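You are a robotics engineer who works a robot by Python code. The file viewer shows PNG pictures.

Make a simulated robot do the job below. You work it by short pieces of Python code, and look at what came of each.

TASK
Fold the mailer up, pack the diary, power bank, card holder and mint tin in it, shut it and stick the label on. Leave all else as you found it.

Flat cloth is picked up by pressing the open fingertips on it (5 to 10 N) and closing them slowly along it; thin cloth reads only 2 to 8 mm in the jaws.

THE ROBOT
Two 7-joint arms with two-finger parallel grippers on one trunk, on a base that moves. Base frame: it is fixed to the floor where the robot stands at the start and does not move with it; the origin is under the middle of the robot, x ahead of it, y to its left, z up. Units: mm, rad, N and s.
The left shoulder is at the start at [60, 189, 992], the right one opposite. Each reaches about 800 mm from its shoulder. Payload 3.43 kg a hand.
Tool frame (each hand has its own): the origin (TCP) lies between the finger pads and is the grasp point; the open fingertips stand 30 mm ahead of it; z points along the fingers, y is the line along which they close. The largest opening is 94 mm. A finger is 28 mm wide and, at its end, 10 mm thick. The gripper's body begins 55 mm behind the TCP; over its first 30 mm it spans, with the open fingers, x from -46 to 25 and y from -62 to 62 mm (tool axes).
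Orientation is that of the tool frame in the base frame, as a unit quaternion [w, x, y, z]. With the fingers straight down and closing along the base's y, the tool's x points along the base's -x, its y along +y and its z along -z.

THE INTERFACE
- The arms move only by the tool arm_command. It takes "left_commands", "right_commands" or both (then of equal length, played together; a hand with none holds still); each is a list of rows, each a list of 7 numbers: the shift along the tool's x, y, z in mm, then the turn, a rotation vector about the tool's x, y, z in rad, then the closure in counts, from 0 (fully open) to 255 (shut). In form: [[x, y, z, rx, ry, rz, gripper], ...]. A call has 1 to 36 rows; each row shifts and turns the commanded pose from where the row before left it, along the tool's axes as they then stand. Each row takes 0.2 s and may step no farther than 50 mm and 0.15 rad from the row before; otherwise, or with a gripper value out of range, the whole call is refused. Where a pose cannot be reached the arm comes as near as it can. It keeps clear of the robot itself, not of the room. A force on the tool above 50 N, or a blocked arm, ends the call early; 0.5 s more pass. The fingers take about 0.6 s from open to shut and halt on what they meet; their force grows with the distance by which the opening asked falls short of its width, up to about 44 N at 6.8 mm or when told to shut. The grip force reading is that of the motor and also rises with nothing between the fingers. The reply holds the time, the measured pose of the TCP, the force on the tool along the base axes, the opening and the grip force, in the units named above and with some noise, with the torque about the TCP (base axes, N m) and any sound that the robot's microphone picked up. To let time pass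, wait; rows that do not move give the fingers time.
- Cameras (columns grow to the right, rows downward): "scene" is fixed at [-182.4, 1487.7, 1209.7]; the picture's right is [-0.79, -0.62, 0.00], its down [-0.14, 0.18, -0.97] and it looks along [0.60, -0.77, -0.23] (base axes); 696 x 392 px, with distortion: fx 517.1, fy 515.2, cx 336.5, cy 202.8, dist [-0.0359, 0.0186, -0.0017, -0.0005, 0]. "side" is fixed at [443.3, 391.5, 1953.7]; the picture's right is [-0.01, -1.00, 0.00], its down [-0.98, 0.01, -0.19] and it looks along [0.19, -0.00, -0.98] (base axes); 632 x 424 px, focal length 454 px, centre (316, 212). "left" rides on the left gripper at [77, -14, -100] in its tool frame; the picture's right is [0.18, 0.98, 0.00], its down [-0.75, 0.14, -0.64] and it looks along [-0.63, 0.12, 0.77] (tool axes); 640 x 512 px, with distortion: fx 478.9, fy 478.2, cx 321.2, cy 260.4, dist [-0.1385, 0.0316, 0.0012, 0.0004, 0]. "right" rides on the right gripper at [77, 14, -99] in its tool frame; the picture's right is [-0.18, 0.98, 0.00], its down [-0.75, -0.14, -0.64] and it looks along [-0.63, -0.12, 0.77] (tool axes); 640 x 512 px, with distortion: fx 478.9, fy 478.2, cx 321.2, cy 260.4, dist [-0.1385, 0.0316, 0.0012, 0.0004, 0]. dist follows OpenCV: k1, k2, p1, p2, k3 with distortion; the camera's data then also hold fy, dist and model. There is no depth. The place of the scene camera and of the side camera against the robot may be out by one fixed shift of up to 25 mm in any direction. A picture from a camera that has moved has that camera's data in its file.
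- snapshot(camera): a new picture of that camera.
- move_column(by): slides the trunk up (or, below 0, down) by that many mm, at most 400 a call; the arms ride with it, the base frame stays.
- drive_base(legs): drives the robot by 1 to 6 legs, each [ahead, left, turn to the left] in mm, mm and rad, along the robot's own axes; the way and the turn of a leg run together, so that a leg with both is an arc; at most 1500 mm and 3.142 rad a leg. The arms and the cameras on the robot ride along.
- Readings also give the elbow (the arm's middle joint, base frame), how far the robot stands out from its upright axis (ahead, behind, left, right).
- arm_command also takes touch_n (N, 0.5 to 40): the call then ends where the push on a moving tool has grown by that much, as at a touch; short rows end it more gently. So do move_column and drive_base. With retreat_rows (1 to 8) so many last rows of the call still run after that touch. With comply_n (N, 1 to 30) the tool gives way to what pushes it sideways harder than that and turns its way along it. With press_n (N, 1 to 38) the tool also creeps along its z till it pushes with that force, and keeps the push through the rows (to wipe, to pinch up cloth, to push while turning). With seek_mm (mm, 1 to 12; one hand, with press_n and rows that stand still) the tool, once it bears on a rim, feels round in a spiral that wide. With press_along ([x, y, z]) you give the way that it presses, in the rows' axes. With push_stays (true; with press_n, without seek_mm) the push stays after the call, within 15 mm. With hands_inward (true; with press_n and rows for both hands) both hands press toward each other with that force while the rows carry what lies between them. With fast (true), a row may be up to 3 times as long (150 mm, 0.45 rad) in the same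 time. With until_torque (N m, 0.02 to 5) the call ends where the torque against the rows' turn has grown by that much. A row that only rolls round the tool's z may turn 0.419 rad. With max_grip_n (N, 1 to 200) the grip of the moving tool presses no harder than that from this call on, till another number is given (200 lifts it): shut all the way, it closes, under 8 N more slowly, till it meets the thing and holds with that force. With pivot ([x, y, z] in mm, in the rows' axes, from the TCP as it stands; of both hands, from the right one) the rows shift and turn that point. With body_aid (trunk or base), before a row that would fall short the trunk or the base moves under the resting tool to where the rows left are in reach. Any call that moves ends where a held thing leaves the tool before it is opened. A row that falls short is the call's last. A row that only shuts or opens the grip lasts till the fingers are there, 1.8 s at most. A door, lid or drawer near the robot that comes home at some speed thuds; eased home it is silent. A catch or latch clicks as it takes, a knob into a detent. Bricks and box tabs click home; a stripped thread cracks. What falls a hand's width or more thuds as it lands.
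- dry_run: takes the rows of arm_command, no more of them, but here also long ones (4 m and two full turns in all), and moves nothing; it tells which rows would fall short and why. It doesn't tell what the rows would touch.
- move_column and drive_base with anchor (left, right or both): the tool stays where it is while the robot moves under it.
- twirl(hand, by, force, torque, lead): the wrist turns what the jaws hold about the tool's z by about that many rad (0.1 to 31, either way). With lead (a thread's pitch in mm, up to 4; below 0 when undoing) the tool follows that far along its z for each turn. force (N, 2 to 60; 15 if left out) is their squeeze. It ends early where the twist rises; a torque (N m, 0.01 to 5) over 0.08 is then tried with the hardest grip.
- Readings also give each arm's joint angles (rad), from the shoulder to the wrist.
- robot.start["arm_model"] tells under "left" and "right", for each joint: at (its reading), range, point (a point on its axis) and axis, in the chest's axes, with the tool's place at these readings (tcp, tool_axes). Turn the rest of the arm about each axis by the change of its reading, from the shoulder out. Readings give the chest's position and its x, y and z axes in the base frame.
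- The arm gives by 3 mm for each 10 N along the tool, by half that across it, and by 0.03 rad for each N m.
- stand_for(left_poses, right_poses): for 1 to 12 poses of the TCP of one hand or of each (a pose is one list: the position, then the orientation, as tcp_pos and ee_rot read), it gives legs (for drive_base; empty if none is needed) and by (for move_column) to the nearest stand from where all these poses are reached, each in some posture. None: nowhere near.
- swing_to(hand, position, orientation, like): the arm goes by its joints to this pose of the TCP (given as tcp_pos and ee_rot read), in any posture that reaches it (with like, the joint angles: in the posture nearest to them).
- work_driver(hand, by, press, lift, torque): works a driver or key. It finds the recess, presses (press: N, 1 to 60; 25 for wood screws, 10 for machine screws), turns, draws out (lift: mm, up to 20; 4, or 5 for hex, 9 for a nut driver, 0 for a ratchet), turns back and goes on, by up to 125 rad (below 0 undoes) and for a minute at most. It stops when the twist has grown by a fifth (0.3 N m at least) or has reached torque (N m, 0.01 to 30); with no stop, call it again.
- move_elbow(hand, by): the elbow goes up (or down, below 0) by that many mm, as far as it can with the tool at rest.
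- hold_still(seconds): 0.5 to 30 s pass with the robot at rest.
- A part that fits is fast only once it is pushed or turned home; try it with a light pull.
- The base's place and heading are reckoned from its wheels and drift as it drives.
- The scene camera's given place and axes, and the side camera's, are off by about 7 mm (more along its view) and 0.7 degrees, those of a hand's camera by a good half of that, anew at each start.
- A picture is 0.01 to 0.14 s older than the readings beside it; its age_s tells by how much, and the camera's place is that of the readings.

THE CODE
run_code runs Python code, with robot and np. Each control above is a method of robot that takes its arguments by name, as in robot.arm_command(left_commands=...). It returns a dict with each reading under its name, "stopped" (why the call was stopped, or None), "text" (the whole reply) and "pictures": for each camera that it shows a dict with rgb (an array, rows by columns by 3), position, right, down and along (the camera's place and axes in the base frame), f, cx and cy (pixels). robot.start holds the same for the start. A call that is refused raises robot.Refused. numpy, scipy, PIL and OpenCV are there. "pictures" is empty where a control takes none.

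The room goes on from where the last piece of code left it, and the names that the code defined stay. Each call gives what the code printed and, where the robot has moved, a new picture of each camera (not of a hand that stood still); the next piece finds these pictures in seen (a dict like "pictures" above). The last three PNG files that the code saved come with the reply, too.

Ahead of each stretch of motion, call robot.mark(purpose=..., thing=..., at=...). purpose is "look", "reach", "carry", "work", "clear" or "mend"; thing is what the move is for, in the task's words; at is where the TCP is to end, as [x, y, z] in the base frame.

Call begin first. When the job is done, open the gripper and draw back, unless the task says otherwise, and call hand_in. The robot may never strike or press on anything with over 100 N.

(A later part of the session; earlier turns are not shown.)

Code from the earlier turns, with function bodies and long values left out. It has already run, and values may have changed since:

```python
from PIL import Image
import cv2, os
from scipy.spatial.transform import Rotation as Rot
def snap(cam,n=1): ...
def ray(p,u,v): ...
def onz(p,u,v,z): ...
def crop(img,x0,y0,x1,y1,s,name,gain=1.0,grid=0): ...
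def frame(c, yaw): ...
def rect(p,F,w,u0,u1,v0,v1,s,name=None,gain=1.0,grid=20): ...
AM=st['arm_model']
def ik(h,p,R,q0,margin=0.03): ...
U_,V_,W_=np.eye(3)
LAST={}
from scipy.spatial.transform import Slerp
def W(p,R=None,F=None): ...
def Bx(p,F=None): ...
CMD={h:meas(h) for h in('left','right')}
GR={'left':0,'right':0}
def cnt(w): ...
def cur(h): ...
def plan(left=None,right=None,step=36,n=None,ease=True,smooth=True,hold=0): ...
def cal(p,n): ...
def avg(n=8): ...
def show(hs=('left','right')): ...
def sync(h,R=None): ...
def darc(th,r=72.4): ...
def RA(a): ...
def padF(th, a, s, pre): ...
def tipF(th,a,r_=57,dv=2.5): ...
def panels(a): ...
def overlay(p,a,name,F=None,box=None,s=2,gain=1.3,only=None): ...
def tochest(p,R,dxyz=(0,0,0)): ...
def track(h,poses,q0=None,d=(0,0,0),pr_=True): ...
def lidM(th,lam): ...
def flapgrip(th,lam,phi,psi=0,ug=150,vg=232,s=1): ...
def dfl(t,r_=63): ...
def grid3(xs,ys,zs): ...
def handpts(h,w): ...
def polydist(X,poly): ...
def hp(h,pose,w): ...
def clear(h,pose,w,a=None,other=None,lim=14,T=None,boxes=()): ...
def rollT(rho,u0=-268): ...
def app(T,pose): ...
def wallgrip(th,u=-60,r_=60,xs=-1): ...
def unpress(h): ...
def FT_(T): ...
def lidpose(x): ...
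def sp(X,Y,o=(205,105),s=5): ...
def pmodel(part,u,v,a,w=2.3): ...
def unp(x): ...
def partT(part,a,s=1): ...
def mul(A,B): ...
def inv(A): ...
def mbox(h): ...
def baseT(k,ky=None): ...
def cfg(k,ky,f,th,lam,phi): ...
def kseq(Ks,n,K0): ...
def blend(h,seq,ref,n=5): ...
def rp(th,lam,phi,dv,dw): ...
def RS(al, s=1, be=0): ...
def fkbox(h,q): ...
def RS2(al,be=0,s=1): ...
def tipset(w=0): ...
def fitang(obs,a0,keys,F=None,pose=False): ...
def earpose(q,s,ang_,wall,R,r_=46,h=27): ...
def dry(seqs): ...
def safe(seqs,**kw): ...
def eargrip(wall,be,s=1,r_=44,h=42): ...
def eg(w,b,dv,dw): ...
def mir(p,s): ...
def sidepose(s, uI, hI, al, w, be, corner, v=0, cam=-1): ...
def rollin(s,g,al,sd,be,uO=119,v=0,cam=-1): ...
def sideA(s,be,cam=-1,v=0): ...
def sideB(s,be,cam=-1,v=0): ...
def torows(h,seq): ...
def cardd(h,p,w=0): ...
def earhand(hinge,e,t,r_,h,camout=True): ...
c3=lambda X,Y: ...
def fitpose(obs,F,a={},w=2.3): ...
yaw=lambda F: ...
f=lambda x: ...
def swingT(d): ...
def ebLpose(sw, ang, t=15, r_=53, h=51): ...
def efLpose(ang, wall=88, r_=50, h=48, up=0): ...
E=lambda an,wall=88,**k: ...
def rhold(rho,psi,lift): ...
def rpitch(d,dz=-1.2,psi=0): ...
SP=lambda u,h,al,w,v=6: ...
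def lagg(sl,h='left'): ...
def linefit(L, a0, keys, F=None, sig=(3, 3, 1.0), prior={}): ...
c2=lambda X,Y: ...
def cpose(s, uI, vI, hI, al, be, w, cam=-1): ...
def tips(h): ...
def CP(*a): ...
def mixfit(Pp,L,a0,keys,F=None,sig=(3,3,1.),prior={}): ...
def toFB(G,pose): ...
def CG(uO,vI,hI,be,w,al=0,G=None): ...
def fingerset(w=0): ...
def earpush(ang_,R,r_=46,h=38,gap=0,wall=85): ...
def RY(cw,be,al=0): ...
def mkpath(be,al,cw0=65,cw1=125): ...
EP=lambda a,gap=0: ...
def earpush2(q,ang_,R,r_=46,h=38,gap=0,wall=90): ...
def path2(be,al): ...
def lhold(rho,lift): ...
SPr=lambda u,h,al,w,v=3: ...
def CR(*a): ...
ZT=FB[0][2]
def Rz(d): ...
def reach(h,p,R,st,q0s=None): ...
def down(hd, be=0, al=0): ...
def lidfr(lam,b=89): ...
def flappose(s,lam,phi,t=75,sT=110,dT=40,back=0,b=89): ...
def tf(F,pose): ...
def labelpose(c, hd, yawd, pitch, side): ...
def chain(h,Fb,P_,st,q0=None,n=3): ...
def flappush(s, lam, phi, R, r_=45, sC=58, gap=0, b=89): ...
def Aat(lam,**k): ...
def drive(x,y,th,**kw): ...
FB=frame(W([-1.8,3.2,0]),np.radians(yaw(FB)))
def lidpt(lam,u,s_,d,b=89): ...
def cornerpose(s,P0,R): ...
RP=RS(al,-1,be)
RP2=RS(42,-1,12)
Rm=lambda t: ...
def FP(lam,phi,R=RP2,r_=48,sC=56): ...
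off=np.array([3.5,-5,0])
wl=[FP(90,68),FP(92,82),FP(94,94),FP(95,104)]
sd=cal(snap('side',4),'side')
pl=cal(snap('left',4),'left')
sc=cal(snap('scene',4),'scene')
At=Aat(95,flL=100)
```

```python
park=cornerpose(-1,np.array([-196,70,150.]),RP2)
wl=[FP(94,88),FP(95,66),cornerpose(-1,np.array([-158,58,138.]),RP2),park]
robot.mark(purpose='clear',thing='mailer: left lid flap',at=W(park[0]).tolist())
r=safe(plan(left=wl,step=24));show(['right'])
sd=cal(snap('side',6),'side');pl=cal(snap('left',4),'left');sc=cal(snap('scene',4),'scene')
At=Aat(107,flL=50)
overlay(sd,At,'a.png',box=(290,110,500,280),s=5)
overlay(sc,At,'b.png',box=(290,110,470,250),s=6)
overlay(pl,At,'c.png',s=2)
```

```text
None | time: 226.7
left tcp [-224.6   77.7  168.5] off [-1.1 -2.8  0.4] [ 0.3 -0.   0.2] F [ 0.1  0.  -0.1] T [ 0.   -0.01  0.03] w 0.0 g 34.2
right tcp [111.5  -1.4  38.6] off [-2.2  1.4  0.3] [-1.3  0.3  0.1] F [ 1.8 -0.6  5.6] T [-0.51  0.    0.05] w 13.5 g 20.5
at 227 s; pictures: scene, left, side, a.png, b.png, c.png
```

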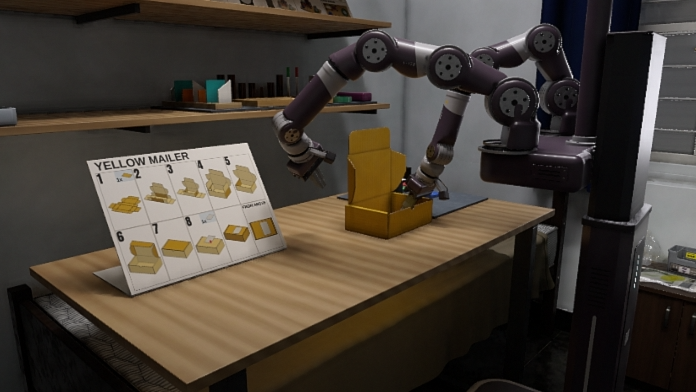

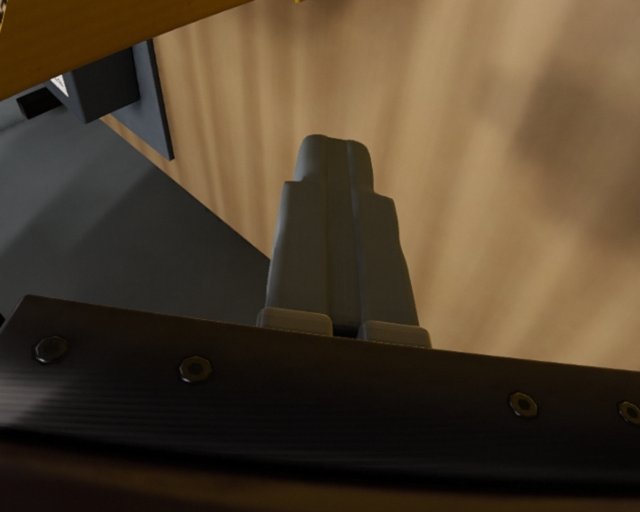

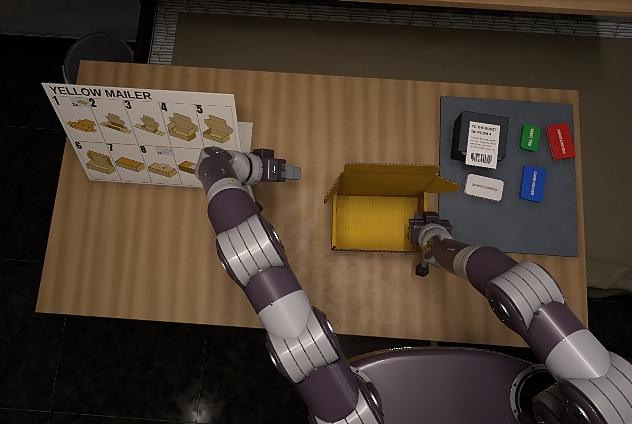

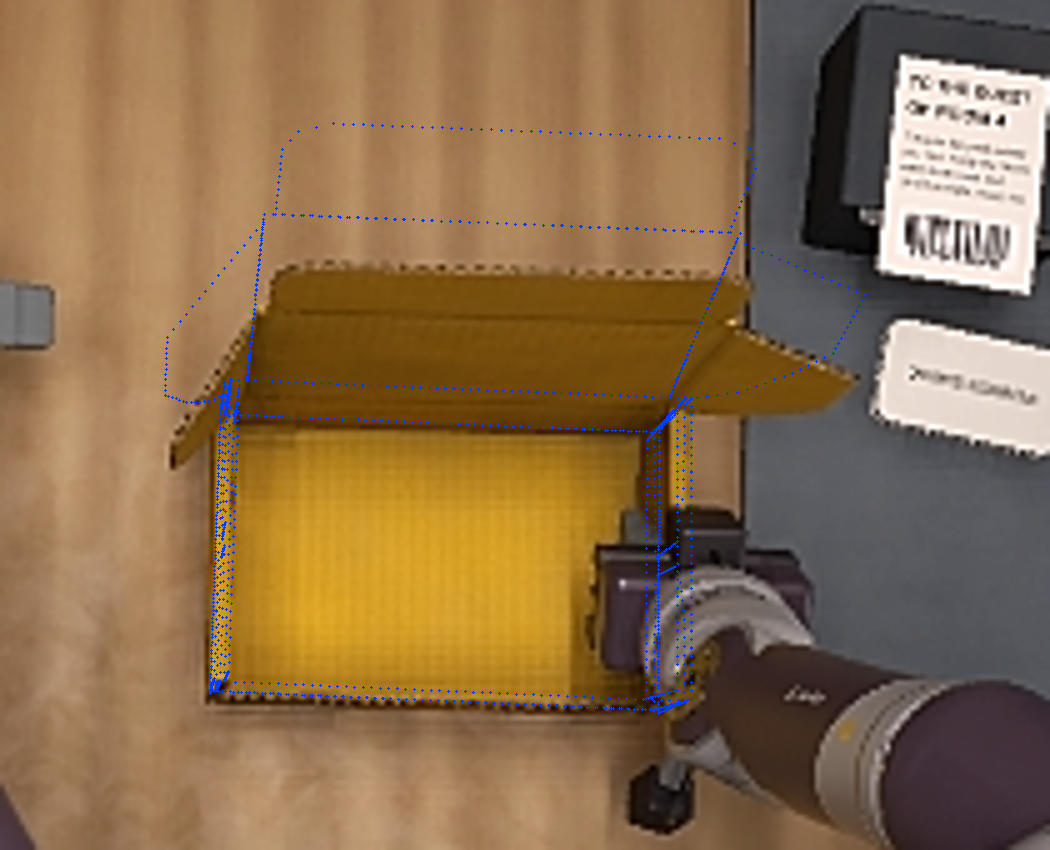

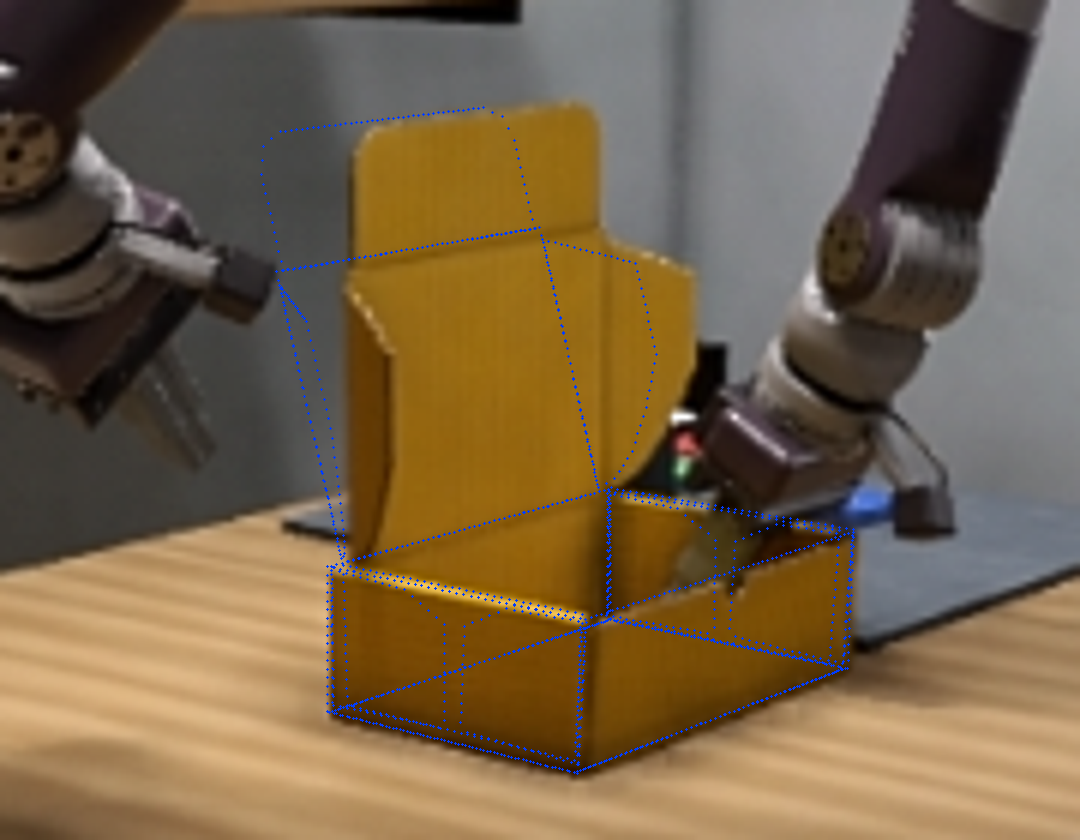

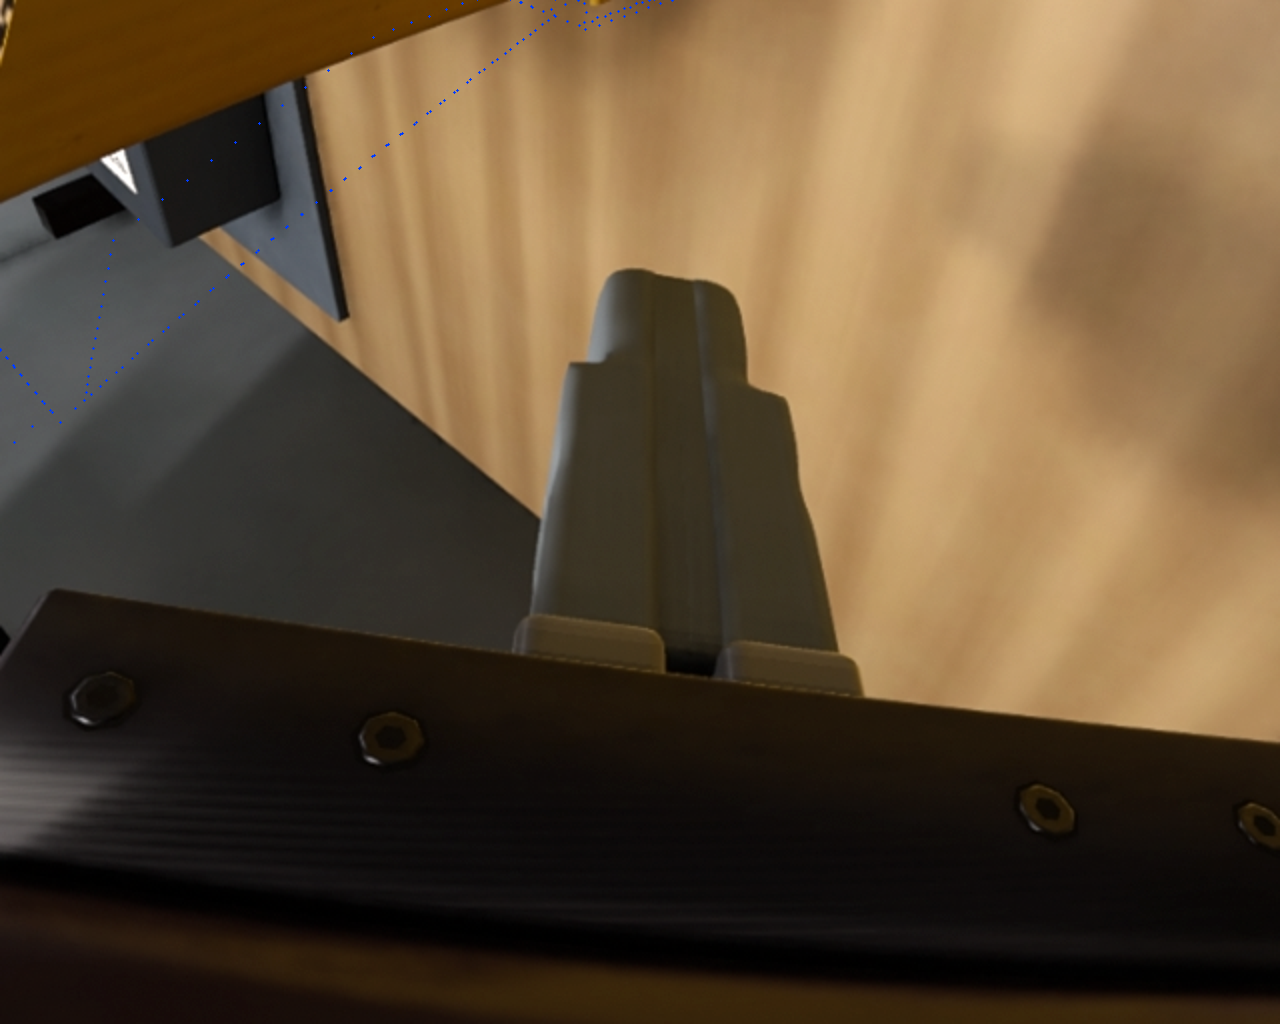

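```python
import inspect
ps=cal(snap('side',6),'side');pc=cal(snap('scene',6),'scene')
crop(ps['rgb'],150,30,632,330,3,'a.png',1.1,20)
crop(pc['rgb'],200,60,600,320,3,'b.png',1.1,20)
pr=snap('right',2);Image.fromarray(pr['rgb']).save('c.png')
show()
print(LAST['right_joint angles'],LAST['left_joint angles'])
```

```text
left tcp [-224.6   77.7  168.5] off [-1.1 -2.8  0.4] [ 0.3 -0.   0.2] F [ 0.1  0.  -0.1] T [ 0.   -0.01  0.03] w 0.0 g 34.2
right tcp [111.5  -1.4  38.6] off [-2.2  1.4  0.3] [-1.3  0.3  0.1] F [ 1.8 -0.6  5.6] T [-0.51  0.    0.05] w 13.5 g 20.5
[-0.515, 0.433, 1.276, 1.164, -2.157, 0.311, 2.674] [0.51, 1.091, 0.042, 1.251, -2.354, -1.176, 2.044]
at 227 s; pictures: a.png, b.png, c.png
```

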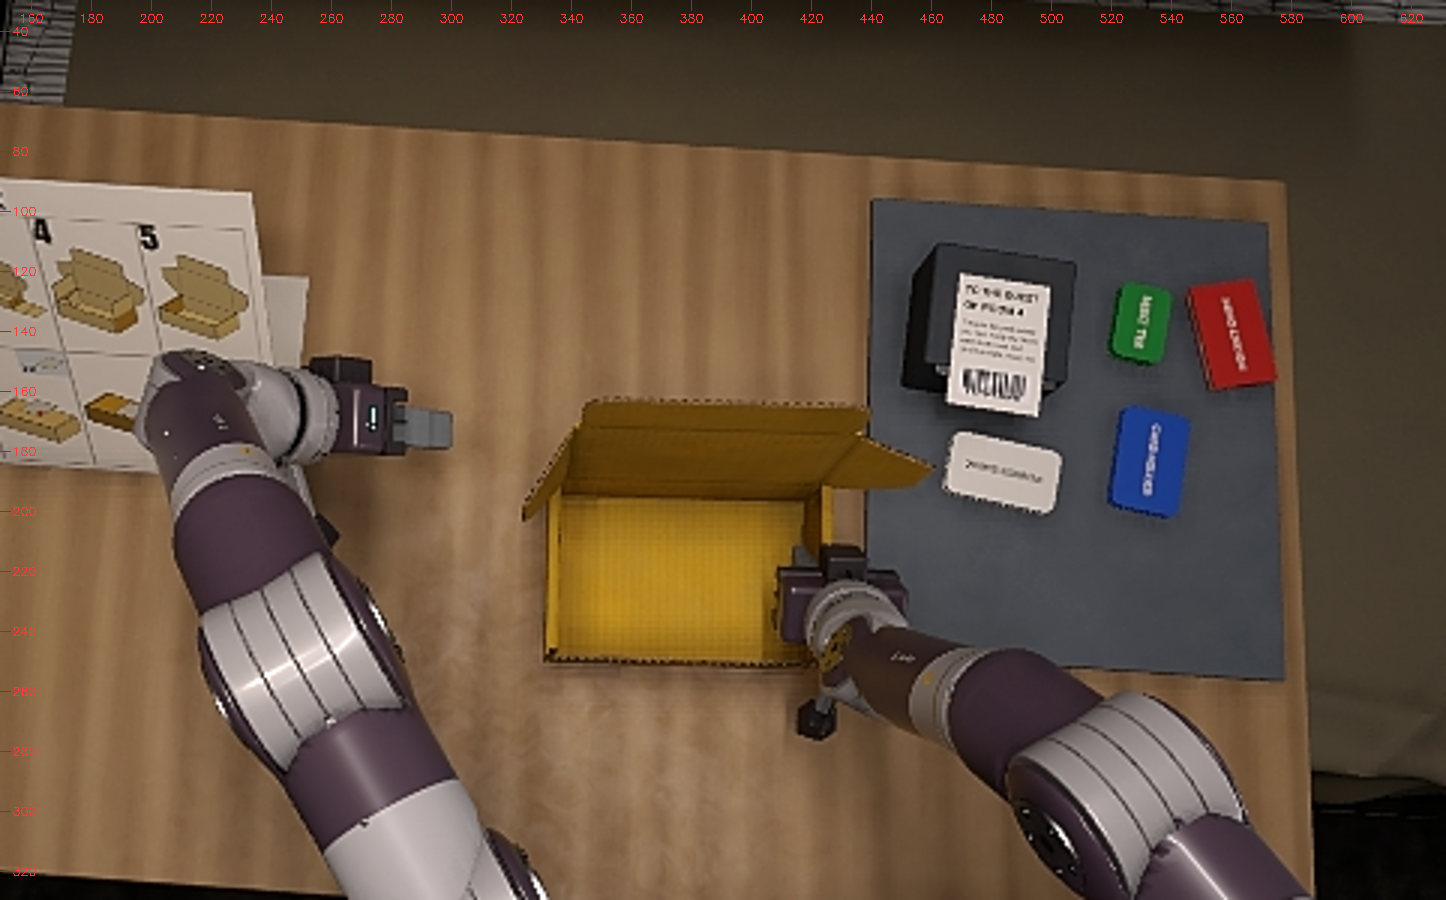

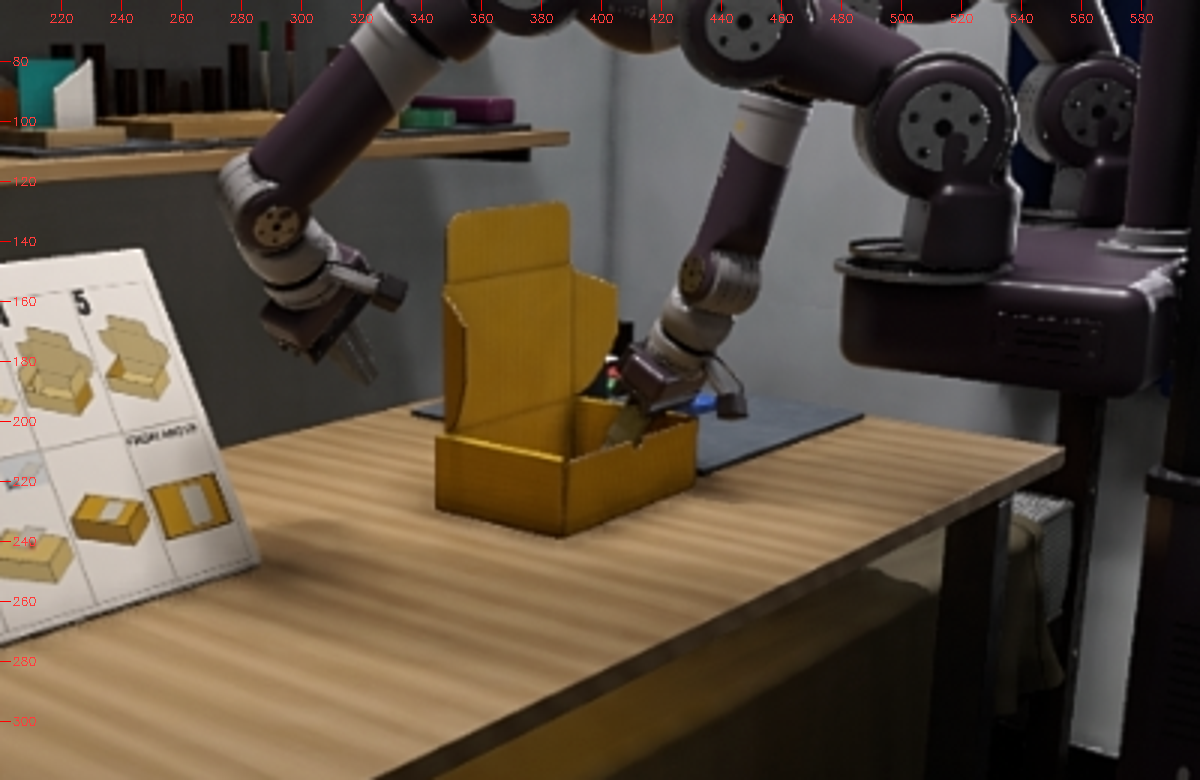

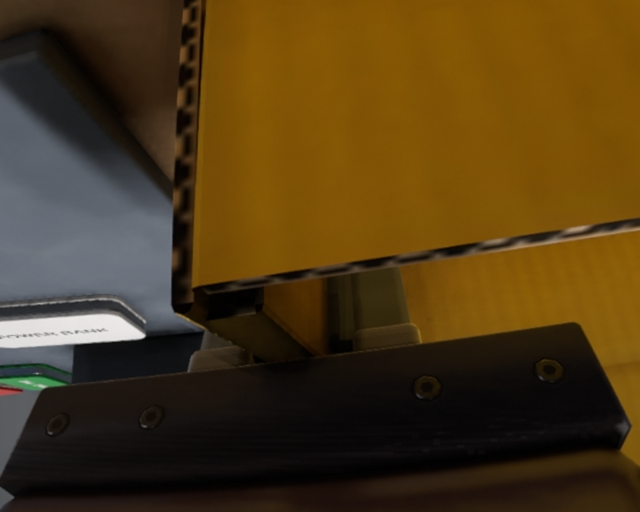

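```python
MAT=5.8
def B2(p,R): return Bx(p),FB[1].T@R
def grasp(c,hd,be,along=0,gap=1.5,up=0):
    # c: world xy of item's centre, hd: heading of its long axis (away from the camera); returns box-frame pose
    R=down(hd,be);a=np.array([np.cos(np.radians(hd)),np.sin(np.radians(hd)),0])
    T=np.array([c[0],c[1],ZT+MAT+gap+14*np.sin(np.radians(be))+up])+a*along
    return B2(T-30*R[:,2],R)
def place(u,v,be,h0=2.3,along=0,gap=1.5,up=0,yawd=0):
    R=Rz(yawd)@RS(0,1,be);T=np.array([u,v,h0+gap+14*np.sin(np.radians(be))+up])+Rz(yawd)@V_*along
    return T-30*R[:,2],R
def lifted(p,d,back=0): return (p[0]+W_*d-p[1][:,2]*back,)+tuple(p[1:])
def interp(poses,n=4):
    o=[]
    for a,b in zip(poses[:-1],poses[1:]):
        for t in np.linspace(0,1,n+1)[1:]: o.append((a[0]+(b[0]-a[0])*t,Slerp([0,1],Rot.from_matrix([a[1],b[1]]))(t).as_matrix()))
    return o
print(AM['right']['range'])
st=mbox('right');up0=lifted(st,0,95)
IT={'diary':((860,-228),9,0),'bank':((734,-18),79,-25),'card':((744,-146),-11,0),'tin':((872,-148),-11,0)}
for nm,(c,hd,al) in IT.items():
  for be in(0,8,12,16,20,25):
    g=grasp(c,hd,be,al);pl=place(40,8,be,along=al);pl2=place(-42,8,be,along=al)
    seq=interp([st,up0,lifted(g,110),g,lifted(g,110),lifted(pl,100),pl,lifted(pl,100),lifted(pl2,100),pl2],4)
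    o=track('right',seq,pr_=False)
    print(nm,be,[round(max(e for q,e in o[i:i+4]),1) for i in range(0,len(o),4)],o[11][0].round(2),o[23][0].round(2))
```

```text
[[-2.25147, 2.25147], [-0.31416, 2.70526], [-0.45379, 1.65806], [0.03491, 2.56563], [-2.86234, 2.86234], [-2.00713, 0.95993], [-3.00197, 3.00197]]
diary 0 [np.float64(0.0), np.float64(66.9), np.float64(69.3), np.float64(67.8), np.float64(51.2), np.float64(47.4), np.float64(51.2), np.float64(69.5), np.float64(65.7)] [ 0.43  1.72 -0.21  0.56 -2.83 -0.91  2.39] [-0.46  1.26 -0.21  1.81 -2.48 -0.19  2.97]
diary 8 [np.float64(0.0), np.float64(42.5), np.float64(43.8), np.float64(42.5), np.float64(42.0), np.float64(37.7), np.float64(42.0), np.float64(60.3), np.float64(56.2)] [ 0.43  1.72 -0.21  0.57 -2.83 -0.85  2.37] [-0.52  1.23 -0.21  1.89 -2.42 -0.01  2.97]
diary 12 [np.float64(0.0), np.float64(30.4), np.float64(31.2), np.float64(30.4), np.float64(23.4), np.float64(0.0), np.float64(0.0), np.float64(0.0), np.float64(0.0)] [ 0.43  1.71 -0.21  0.58 -2.83 -0.82  2.37] [-0.58  1.21 -0.14  1.79 -0.79  0.17  1.39]
diary 16 [np.float64(0.0), np.float64(18.4), np.float64(18.5), np.float64(18.4), np.float64(19.1), np.float64(0.0), np.float64(0.0), np.float64(0.0), np.float64(0.0)] [ 0.43  1.71 -0.21  0.59 -2.83 -0.79  2.37] [-0.61  1.15 -0.04  1.78 -1.44  0.17  2.06]
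diary 20 [np.float64(0.0), np.float64(6.4), np.float64(5.9), np.float64(6.4), np.float64(2.4), np.float64(0.0), np.float64(0.0), np.float64(0.0), np.float64(0.0)] [ 0.43  1.71 -0.21  0.6  -2.83 -0.76  2.36] [-0.63  1.14 -0.04  1.83 -1.92  0.23  2.57]
diary 25 [np.float64(0.0), np.float64(0.0), np.float64(0.0), np.float64(0.0), np.float64(0.0), np.float64(0.0), np.float64(0.0), np.float64(0.0), np.float64(0.0)] [ 0.44  1.49  0.24  0.38 -2.76 -0.7   2.3 ] [-0.66  0.91  0.44  1.6  -2.04  0.31  2.72]
bank 0 [np.float64(0.0), np.float64(35.2), np.float64(32.8), np.float64(35.2), np.float64(46.9), np.float64(42.7), np.float64(46.9), np.float64(65.2), np.float64(61.0)] [ 0.12  1.3  -0.21  1.61 -2.83 -0.4   1.36] [-0.5   1.23 -0.21  1.89 -2.44 -0.14  2.97]
bank 8 [np.float64(0.0), np.float64(9.6), np.float64(7.3), np.float64(9.6), np.float64(37.6), np.float64(32.9), np.float64(0.0), np.float64(0.0), np.float64(0.0)] [ 0.15  1.32 -0.21  1.53 -2.83 -0.51  1.35] [-0.6   1.22 -0.2   1.85 -0.48  0.18  1.11]
bank 12 [np.float64(0.0), np.float64(0.0), np.float64(0.0), np.float64(0.0), np.float64(10.1), np.float64(0.0), np.float64(0.0), np.float64(0.0), np.float64(0.0)] [ 0.18  0.99  0.52  1.05 -2.77 -0.62  1.28] [-0.62  1.14 -0.05  1.83 -1.14  0.14  1.78]
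bank 16 [np.float64(0.0), np.float64(0.0), np.float64(0.0), np.float64(0.0), np.float64(4.9), np.float64(0.0), np.float64(0.0), np.float64(0.0), np.float64(0.0)] [ 0.21  0.85  0.98  0.57 -2.74 -0.79  1.26] [-0.65  1.07  0.06  1.82 -1.75  0.18  2.42]
bank 20 [np.float64(0.0), np.float64(0.0), np.float64(0.0), np.float64(0.0), np.float64(0.0), np.float64(0.0), np.float64(0.0), np.float64(0.0), np.float64(0.0)] [ 0.24  0.86  1.04  0.47 -2.67 -0.85  1.19] [-0.67  0.79  0.61  1.51 -1.75  0.23  2.44]
bank 25 [np.float64(0.0), np.float64(0.0), np.float64(0.0), np.float64(0.0), np.float64(0.0), np.float64(0.0), np.float64(0.0), np.float64(0.0), np.float64(0.0)] [ 0.28  0.89  1.05  0.42 -2.58 -0.91  1.1 ] [-0.71  0.58  1.06  1.2  -1.66  0.29  2.36]
card 0 [np.float64(0.0), np.float64(0.0), np.float64(0.0), np.float64(0.0), np.float64(0.0), np.float64(0.0), np.float64(0.0), np.float64(0.0), np.float64(0.0)] [ 0.28  1.39 -0.19  1.29  0.    0.65 -0.08] [-0.52  1.25 -0.12  1.57  0.    0.44  0.56]
card 8 [np.float64(0.0), np.float64(25.0), np.float64(22.6), np.float64(25.0), np.float64(42.0), np.float64(37.7), np.float64(42.0), np.float64(60.3), np.float64(56.2)] [ 0.32  1.31 -0.21  1.57 -2.83 -0.31  2.73] [-0.52  1.23 -0.21  1.89 -2.42 -0.01  2.97]
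card 12 [np.float64(0.0), np.float64(17.4), np.float64(14.9), np.float64(17.4), np.float64(27.0), np.float64(0.0), np.float64(0.0), np.float64(0.0), np.float64(0.0)] [ 0.3   1.3  -0.21  1.63 -2.83 -0.21  2.73] [-0.58  1.22 -0.17  1.8  -0.79  0.17  1.39]
card 16 [np.float64(0.0), np.float64(9.9), np.float64(7.3), np.float64(9.9), np.float64(15.0), np.float64(0.0), np.float64(0.0), np.float64(0.0), np.float64(0.0)] [ 0.29  1.28 -0.21  1.68 -2.83 -0.11  2.74] [-0.61  1.18 -0.1   1.82 -1.45  0.17  2.08]
card 20 [np.float64(0.0), np.float64(2.5), np.float64(0.0), np.float64(2.5), np.float64(4.6), np.float64(0.0), np.float64(0.0), np.float64(0.0), np.float64(0.0)] [ 0.29  0.99  0.37  1.4  -2.38 -0.05  2.29] [-0.63  1.17 -0.09  1.86 -1.93  0.23  2.58]
card 25 [np.float64(0.0), np.float64(0.0), np.float64(0.0), np.float64(0.0), np.float64(0.0), np.float64(0.0), np.float64(0.0), np.float64(0.0), np.float64(0.0)] [ 0.3   0.68  1.03  0.94 -2.45 -0.07  2.35] [-0.66  0.92  0.43  1.6  -2.05  0.31  2.72]
tin 0 [np.float64(0.0), np.float64(42.1), np.float64(41.5), np.float64(42.1), np.float64(9.1), np.float64(0.0), np.float64(0.0), np.float64(0.0), np.float64(0.0)] [ 0.22  1.71 -0.21  0.55  0.    0.93 -0.03] [-0.52  1.2  -0.02  1.52  0.    0.44  0.56]
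tin 8 [np.float64(0.0), np.float64(16.2), np.float64(17.3), np.float64(16.2), np.float64(0.0), np.float64(0.0), np.float64(0.0), np.float64(0.0), np.float64(0.0)] [ 0.23  1.75 -0.21  0.47  0.01  0.93 -0.04] [-0.56  1.08  0.14  1.57 -0.31  0.25  0.9 ]
tin 12 [np.float64(0.0), np.float64(3.3), np.float64(5.6), np.float64(3.3), np.float64(0.0), np.float64(0.0), np.float64(0.0), np.float64(0.0), np.float64(0.0)] [ 0.23  1.78 -0.21  0.42  0.01  0.93 -0.04] [-0.58  0.98  0.31  1.52 -0.65  0.2   1.25]
tin 16 [np.float64(0.0), np.float64(0.0), np.float64(0.0), np.float64(0.0), np.float64(0.0), np.float64(0.0), np.float64(0.0), np.float64(0.0), np.float64(0.0)] [ 0.23  1.66 -0.19  0.65  0.02  0.74 -0.04] [-0.61  0.83  0.6   1.37 -0.97  0.2   1.58]
tin 20 [np.float64(0.0), np.float64(26.5), np.float64(24.9), np.float64(26.5), np.float64(20.0), np.float64(0.0), np.float64(0.0), np.float64(0.0), np.float64(0.0)] [ 0.27  1.54 -0.21  1.03 -2.83 -0.41  2.79] [-0.63  1.11  0.03  1.8  -1.9   0.23  2.55]
tin 25 [np.float64(0.0), np.float64(0.0), np.float64(0.0), np.float64(0.0), np.float64(0.0), np.float64(0.0), np.float64(0.0), np.float64(0.0), np.float64(0.0)] [ 0.23  1.39  0.08  0.89  0.05  0.35 -0.08] [-0.66  0.47  1.42  0.73 -1.02  0.32  1.65]
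at 227 s; pictures: none, as the robot has not moved
```

```python
qA=np.array([0.25,1.4,0.1,0.9,0.,0.5,0.])
for nm,(c,hd,al) in IT.items():
  for be in(0,5,8,12,15,18,20,23):
    o=[]
    for alo in(al,al-12):
      g=grasp(c,hd,be,alo)
      for p in(g,lifted(g,110)):
        q0=qA.copy()
        if nm=='bank': q0[6]=-1.4
        q,e=ik('right',*tochest(*p),q0);o.append((round(e,1),q.round(2).tolist()))
    print(nm,be,o[0],o[1][0],'| nearer',o[2][0],o[3][0])
```

```text
diary 0 (np.float64(48.5), [0.35, 1.73, -0.21, 0.51, 0.0, 0.93, -0.51]) 47.8 | nearer 41.9 42.4
diary 5 (np.float64(35.4), [0.36, 1.75, -0.21, 0.47, 0.05, 0.93, -0.54]) 33.8 | nearer 28.7 28.4
diary 8 (np.float64(27.8), [0.37, 1.76, -0.21, 0.44, 0.09, 0.93, -0.57]) 25.5 | nearer 21.0 20.2
diary 12 (np.float64(18.1), [0.39, 1.79, -0.21, 0.4, 0.13, 0.93, -0.61]) 14.7 | nearer 11.1 9.4
diary 15 (np.float64(11.1), [0.4, 1.81, -0.21, 0.36, 0.17, 0.93, -0.64]) 6.7 | nearer 4.0 1.4
diary 18 (np.float64(4.4), [0.41, 1.82, -0.21, 0.34, 0.21, 0.92, -0.67]) 0.0 | nearer 0.0 0.0
diary 20 (np.float64(0.1), [0.42, 1.82, -0.21, 0.35, 0.24, 0.9, -0.7]) 0.0 | nearer 0.0 0.0
diary 23 (np.float64(0.0), [0.43, 1.61, -0.04, 0.56, 0.34, 0.7, -0.81]) 0.0 | nearer 0.0 0.0
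bank 0 (np.float64(0.0), [0.07, 1.12, 0.21, 1.26, 0.0, 0.55, -1.45]) 0.0 | nearer 0.0 0.0
bank 5 (np.float64(0.0), [0.12, 1.11, 0.23, 1.26, 0.17, 0.54, -1.64]) 0.0 | nearer 0.0 0.0
bank 8 (np.float64(0.0), [0.14, 1.1, 0.25, 1.25, 0.27, 0.55, -1.75]) 0.0 | nearer 0.0 0.0
bank 12 (np.float64(0.0), [0.18, 1.09, 0.28, 1.23, 0.4, 0.57, -1.89]) 0.0 | nearer 0.0 0.0
bank 15 (np.float64(0.0), [0.2, 1.08, 0.3, 1.21, 0.48, 0.6, -1.98]) 0.0 | nearer 0.0 0.0
bank 18 (np.float64(0.0), [0.23, 1.08, 0.33, 1.19, 0.55, 0.63, -2.07]) 0.0 | nearer 0.0 0.0
bank 20 (np.float64(0.0), [0.24, 1.08, 0.34, 1.17, 0.6, 0.66, -2.12]) 0.0 | nearer 0.0 0.0
bank 23 (np.float64(0.0), [0.27, 1.09, 0.36, 1.15, 0.66, 0.69, -2.19]) 0.0 | nearer 0.0 0.0
card 0 (np.float64(0.0), [0.28, 1.23, 0.14, 1.09, 0.0, 0.67, -0.08]) 0.0 | nearer 0.0 0.0
card 5 (np.float64(0.0), [0.28, 1.16, 0.2, 1.2, 0.02, 0.51, -0.1]) 0.0 | nearer 0.0 0.0
card 8 (np.float64(0.0), [0.28, 1.11, 0.23, 1.25, 0.03, 0.41, -0.12]) 0.0 | nearer 0.0 0.0
card 12 (np.float64(0.0), [0.28, 1.07, 0.27, 1.31, 0.07, 0.28, -0.16]) 0.0 | nearer 0.0 0.0
card 15 (np.float64(0.0), [0.29, 1.02, 0.33, 1.34, 0.13, 0.19, -0.22]) 0.0 | nearer 0.0 0.0
card 18 (np.float64(0.0), [0.29, 0.94, 0.49, 1.28, 0.25, 0.13, -0.34]) 0.0 | nearer 0.0 0.0
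card 20 (np.float64(0.0), [0.29, 0.84, 0.69, 1.15, 0.31, 0.11, -0.4]) 0.0 | nearer 0.0 0.0
card 23 (np.float64(0.0), [0.29, 1.09, 0.13, 1.61, -0.42, -0.1, 0.32]) 0.0 | nearer 0.0 0.0
tin 0 (np.float64(41.5), [0.22, 1.71, -0.21, 0.55, 0.0, 0.93, -0.03]) 42.1 | nearer 34.3 36.1
tin 5 (np.float64(26.3), [0.22, 1.73, -0.21, 0.5, 0.0, 0.93, -0.03]) 25.9 | nearer 18.8 19.8
tin 8 (np.float64(17.3), [0.23, 1.75, -0.21, 0.47, 0.01, 0.93, -0.04]) 16.2 | nearer 9.6 10.1
tin 12 (np.float64(5.6), [0.23, 1.78, -0.21, 0.42, 0.01, 0.93, -0.04]) 3.3 | nearer 0.0 0.0
tin 15 (np.float64(0.0), [0.23, 1.67, -0.12, 0.51, 0.01, 0.82, -0.04]) 0.0 | nearer 0.0 0.0
tin 18 (np.float64(0.0), [0.23, 1.54, -0.03, 0.67, 0.02, 0.64, -0.05]) 0.0 | nearer 0.0 0.0
tin 20 (np.float64(0.0), [0.23, 1.48, 0.01, 0.75, 0.03, 0.55, -0.06]) 0.0 | nearer 0.0 0.0
tin 23 (np.float64(0.0), [0.23, 1.42, 0.07, 0.83, 0.04, 0.43, -0.07]) 0.0 | nearer 0.0 0.0
at 227 s; pictures: none, as the robot has not moved
```

```python
A2=Aat(90,flL=55)
BOXES=[('disp',((180,160,0),(340,305,85))),('label',((200,112,75),(295,240,95)))]
gD=grasp((860,-228),9,22,-8);preD=lifted(gD,0,62)
print(gD[0].round(1),preD[0].round(1))
p0,R0=cur('right')
s0=[(p0-R0[:,2]*1.5,R0,cnt(32)),(p0-R0[:,2]*4,R0,cnt(32))]
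def plan_from(h,pre,wps,**k):
    c,g=CMD[h],GR[h]
    CMD[h]=W(pre[-1][0],pre[-1][1]);GR[h]=pre[-1][2]
    try: s=plan(**{h:wps},**k)[h]
    finally: CMD[h]=c;GR[h]=g
    return list(pre)+s
wps=[(np.array([113,-28,100.]),RS(0,1,22),cnt(32)),(np.array([150,-30,150.]),RS(0,1,10),cnt(40)),(np.array([270,30,165.]),RS(0,1,6),cnt(74)),(np.array([420,160,135.]),FB[1].T@down(7,18),cnt(74)),preD+(cnt(74),)]
sq=plan_from('right',s0,wps,step=44)
o=track('right',sq,pr_=False)
for (p,R,g),(q,e) in zip(sq,o): print(p.round(0),round(g),q.round(2),round(e,1),clear('right',(p,R),94*(1-g/255),A2,lim=10,boxes=BOXES))
print(dry({'right':sq}))
```

```text
[483.1 215.5  40.4] [487.6 192.7  97.8]
[114.  -4.  40.] 168 [-0.52  0.42  1.31  1.15 -2.17  0.34  2.7 ] 0.0 ['f+/table 7', 'f-/table 7', 'body/efR 2', 'body/oR 3', 'body/sR 1', 'body/iR 4']
[114.  -5.  42.] 168 [-0.52  0.41  1.31  1.16 -2.17  0.34  2.7 ] 0.0 ['f+/table 9', 'f-/table 9', 'body/efR 4', 'body/oR 3', 'body/sR 1', 'body/iR 5']
[113. -12.  55.] 168 [-0.53  0.37  1.26  1.26 -2.12  0.31  2.65] 0.0 []
[113. -24.  82.] 168 [-0.52  0.33  1.1   1.45 -2.02  0.25  2.55] 0.0 []
[120. -29. 120.] 161 [-0.48  0.48  0.59  1.83 -1.76  0.15  2.25] 0.0 []
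[150. -30. 150.] 146 [-0.36  0.67  0.07  2.12 -0.5   0.14  0.88] 0.0 []
[184. -21. 158.] 118 [-0.25  0.67  0.02  2.15 -0.26  0.17  0.54] 0.0 []
[224.   1. 163.] 89 [-0.12  0.69 -0.01  2.1  -0.08  0.24  0.24] 0.0 []
[263.  25. 165.] 60 [-0.01  0.74 -0.04  2.01 -0.01  0.33  0.06] 0.0 []
[296.  49. 164.] 54 [ 0.08  0.78 -0.06  1.93  0.04  0.34 -0.1 ] 0.0 []
[327.  78. 160.] 54 [ 0.15  0.85 -0.08  1.84  0.11  0.35 -0.27] 0.0 []
[358. 108. 153.] 54 [ 0.22  0.93 -0.1   1.71  0.18  0.38 -0.43] 0.0 []
[388. 137. 145.] 54 [ 0.28  1.03 -0.12  1.58  0.25  0.42 -0.59] 0.0 []
[420. 160. 135.] 54 [ 0.34  1.12 -0.14  1.44  0.32  0.46 -0.73] 0.0 []
[453. 178. 119.] 54 [ 0.4   1.24 -0.16  1.29  0.37  0.51 -0.84] 0.0 []
[476. 188. 105.] 54 [ 0.44  1.33 -0.18  1.17  0.4   0.55 -0.9 ] 0.0 []
[488. 193.  98.] 54 [ 0.46  1.38 -0.19  1.1   0.41  0.57 -0.93] 0.0 []
True
at 227 s; pictures: scene, side
```

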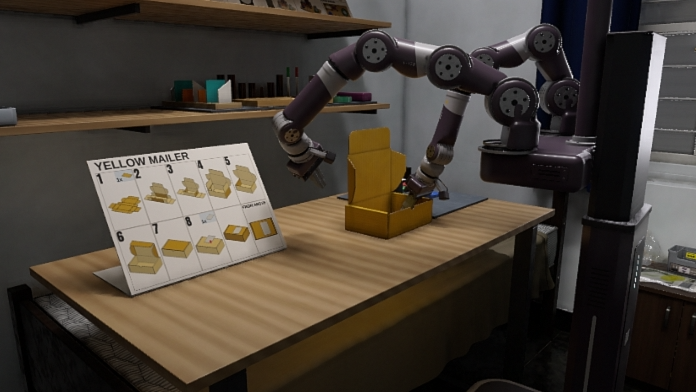

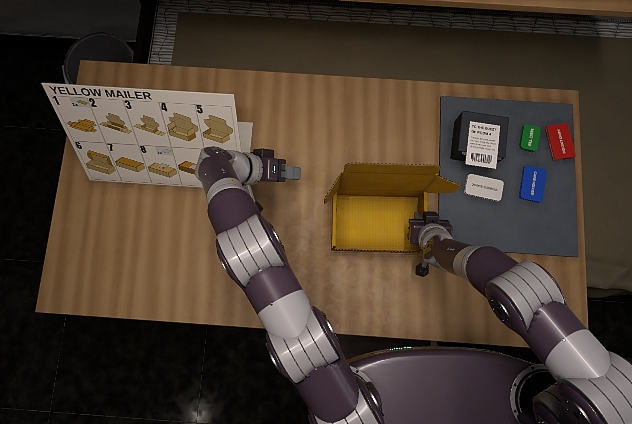

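```python
def mk(purpose,thing,p): robot.mark(purpose=purpose,thing=thing,at=[float(x) for x in W(p)])
P1=(np.array([113,-26,112.]),RS(0,1,16),cnt(32))
sq=plan_from('right',s0,[(np.array([113,-18,72.]),RS(0,1,26),cnt(32)),P1],step=40)
mk('clear','mailer',P1[0]);r=safe({'right':sq})
if not r['stopped']:
    wps=[(np.array([160,-26,152.]),RS(0,1,8),cnt(44)),(np.array([270,30,165.]),RS(0,1,6),cnt(74)),(np.array([420,160,135.]),FB[1].T@down(7,18),cnt(74)),preD+(cnt(74),)]
    mk('reach','diary',gD[0]);r=safe(plan(right=wps,step=44))
    print(LAST['right_joint angles'],LAST['chest position'])
    prD=cal(snap('right',4),'right');crop(prD['rgb'],0,0,640,512,2,'a.png',1.3,40)
```

```text
None | time: 228.9
right tcp [114.9 -23.2 110.4] off [ 1.9  2.8 -1.6] [-0.4  0.4 -0.2] F [-0.9 -0.3 -0.3] T [ 0.   -0.02  0.02] w 32.4 g 0.0
None | time: 232.7
right tcp [490.4 195.5  92.6] off [ 2.8  2.7 -5.2] [-0.7  0.1 -0.3] F [-0.2 -0.8  0.3] T [ 0.01 -0.01  0.01] w 74.4 g 0.0
[0.457, 1.45, -0.3, 1.129, 0.398, 0.586, -0.913] [198.2, 178.7, 1163.0]
at 233 s; pictures: scene, right, side, a.png
```

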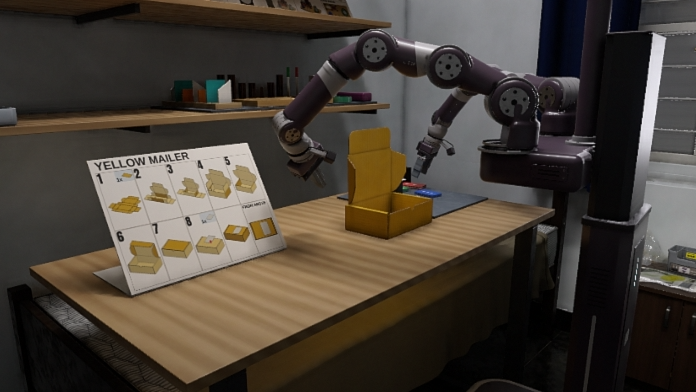

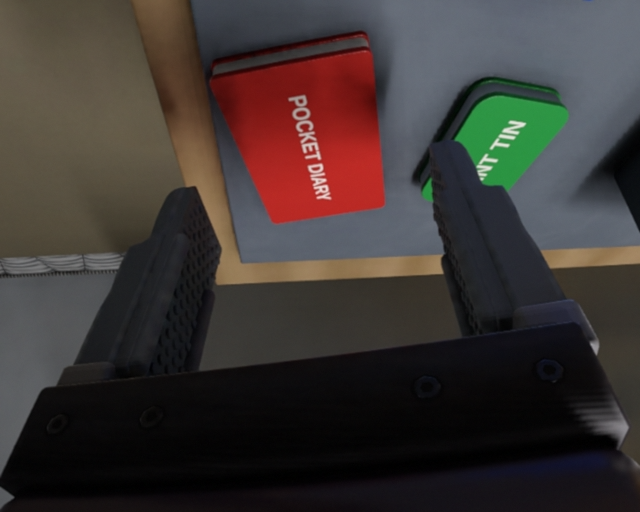

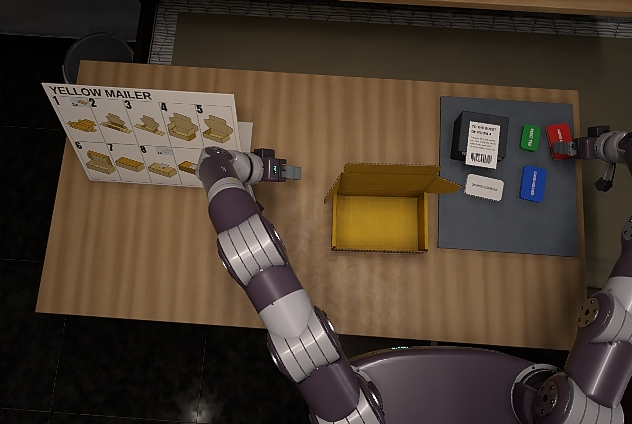

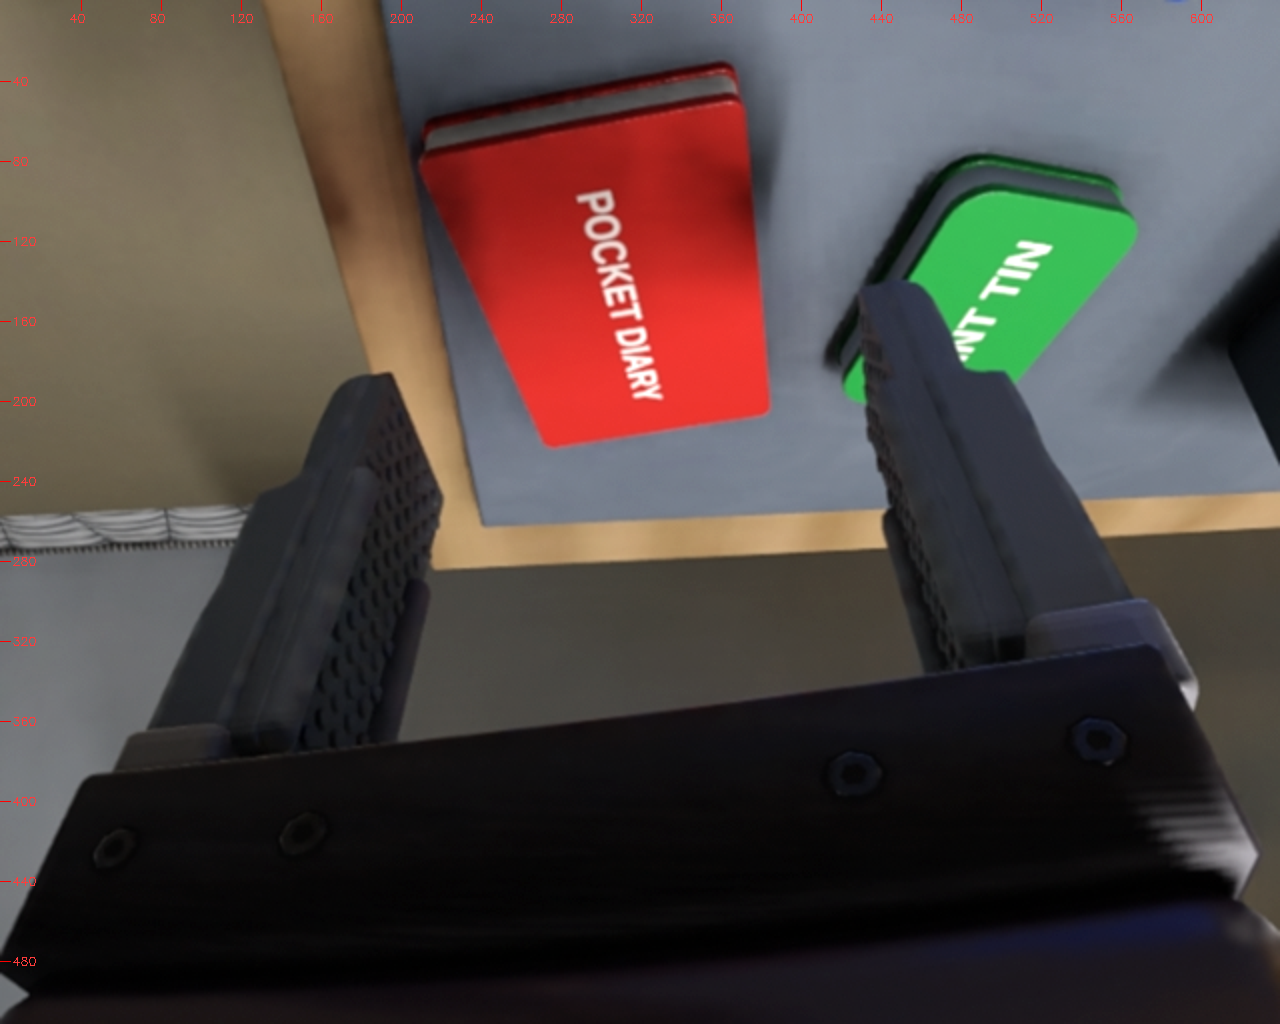

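```python
def mask_rect(p,c,hd,h,test,ext=75,s=4,name=None):
    F=frame([c[0],c[1],ZT],np.radians(hd));im=rect(p,F,h,-ext,ext,-ext,ext,s,None,1.0,0).astype(int)
    m=test(im).astype(np.uint8);m=cv2.morphologyEx(m,cv2.MORPH_OPEN,np.ones((5,5),np.uint8))
    cs,_=cv2.findContours(m,cv2.RETR_EXTERNAL,cv2.CHAIN_APPROX_NONE);k=max(cs,key=cv2.contourArea)
    (x,y),(a,b),t=cv2.minAreaRect(k)
    if t>45: t-=90;a,b=b,a
    C=F[0]+F[1]@[x/s-ext,ext-y/s,h]
    if name:
        o=rect(p,F,h,-ext,ext,-ext,ext,s,None,1.2,10);cv2.polylines(o,[cv2.boxPoints(cv2.minAreaRect(k)).round().astype(np.int32)],True,(255,255,0),1);Image.fromarray(o).save(name)
    return C.round(1),round(a/s,1),round(b/s,1),round(hd-t,1)
red=lambda im:(im[...,0]>110)&(im[...,0]>3*im[...,1])
# height from the near face: bottom edge on the mat, top edge straight above it
def height(p,bot,top,z0):
    B=onz(p,*bot,z0);o,r=ray(p,*top);t=((B-o)[:2]@r[:2])/(r[:2]@r[:2]);return B.round(1),round((o+t*r)[2]-z0,1)
print(height(prD,c2(570,88),c2(572,124),ZT+MAT))
print(height(prD,c2(1040,161),c2(1052,196),ZT+MAT))
for h in(12,14,16): print(h,mask_rect(prD,(860,-228),9,MAT+h,red,name='a.png' if h==14 else None))
rect(prD,frame([872,-148,ZT],np.radians(-11)),MAT+16,-60,90,-75,75,4,'b.png',1.2,10)
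for h in(12,14,16): print('side',h,mask_rect(ps,(860,-228),9,MAT+h,lambda im:(im[...,0]>100)&(im[...,0]>2.2*im[...,1])))
```

```text
(array([ 812.2, -241.2,  786.3]), np.float64(10.5))
(array([ 835. , -145.2,  786.3]), np.float64(10.3))
12 (array([ 859.5, -233.8,  798.3]), 58.5, 96.0, 7.7)
14 (array([ 857.3, -233.9,  800.3]), 57.6, 94.6, 7.8)
16 (array([ 855.1, -234. ,  802.3]), 56.8, 93.2, 7.8)
side 12 (array([ 861.9, -231. ,  798.3]), 59.2, 94.1, 8.7)
side 14 (array([ 861.2, -229.8,  800.3]), 59.2, 94.1, 8.7)
side 16 (array([ 860.6, -228.7,  802.3]), 59.0, 94.0, 9.0)
at 233 s; pictures: a.png, b.png
```

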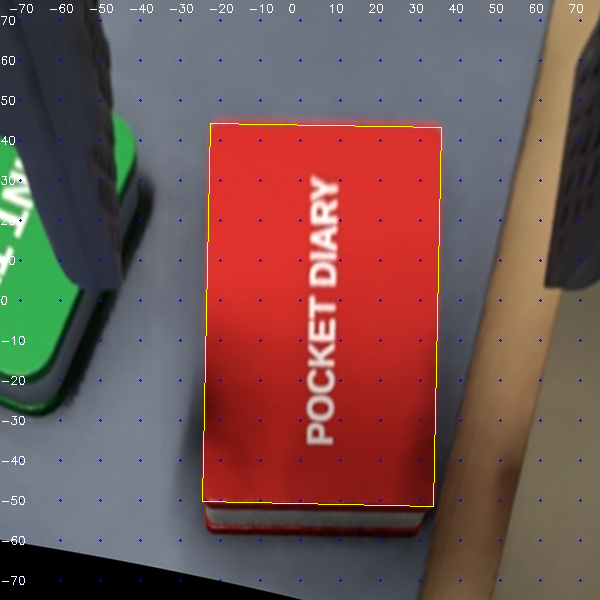

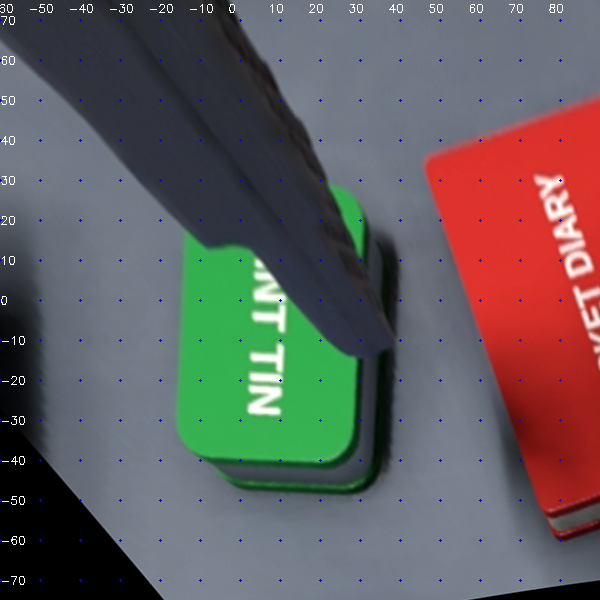

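```python
print(mask_rect(prD,(860,-228),9,MAT+10.7,red))
sync('right')
gD=grasp((860.5,-233.7),7.8,22,-6,gap=1.2)
mk('reach','diary',gD[0])
sq=plan(right=[lifted(gD,0,25)+(cnt(74),),gD+(cnt(74),)],step=22)
r=safe(sq)
tips('right')
```

```text
(array([ 861. , -233.8,  797. ]), 59.0, 96.9, 7.8)
None | time: 233.9
right tcp [486.3 216.5  42.2] off [-1.8 -1.7  2.2] [0.2 0.1 0.4] F [ 1.9 -2.9  7.7] T [-0.27  0.25  0.15] w 74.4 g 0.1
[array([518.6, 247. ,  19.7]), array([523.2, 221.5,   9.1])]
[array([445.3, 233.7,  19.8]), array([450. , 208.2,   9.2])]
at 234 s; pictures: scene, right, side
```

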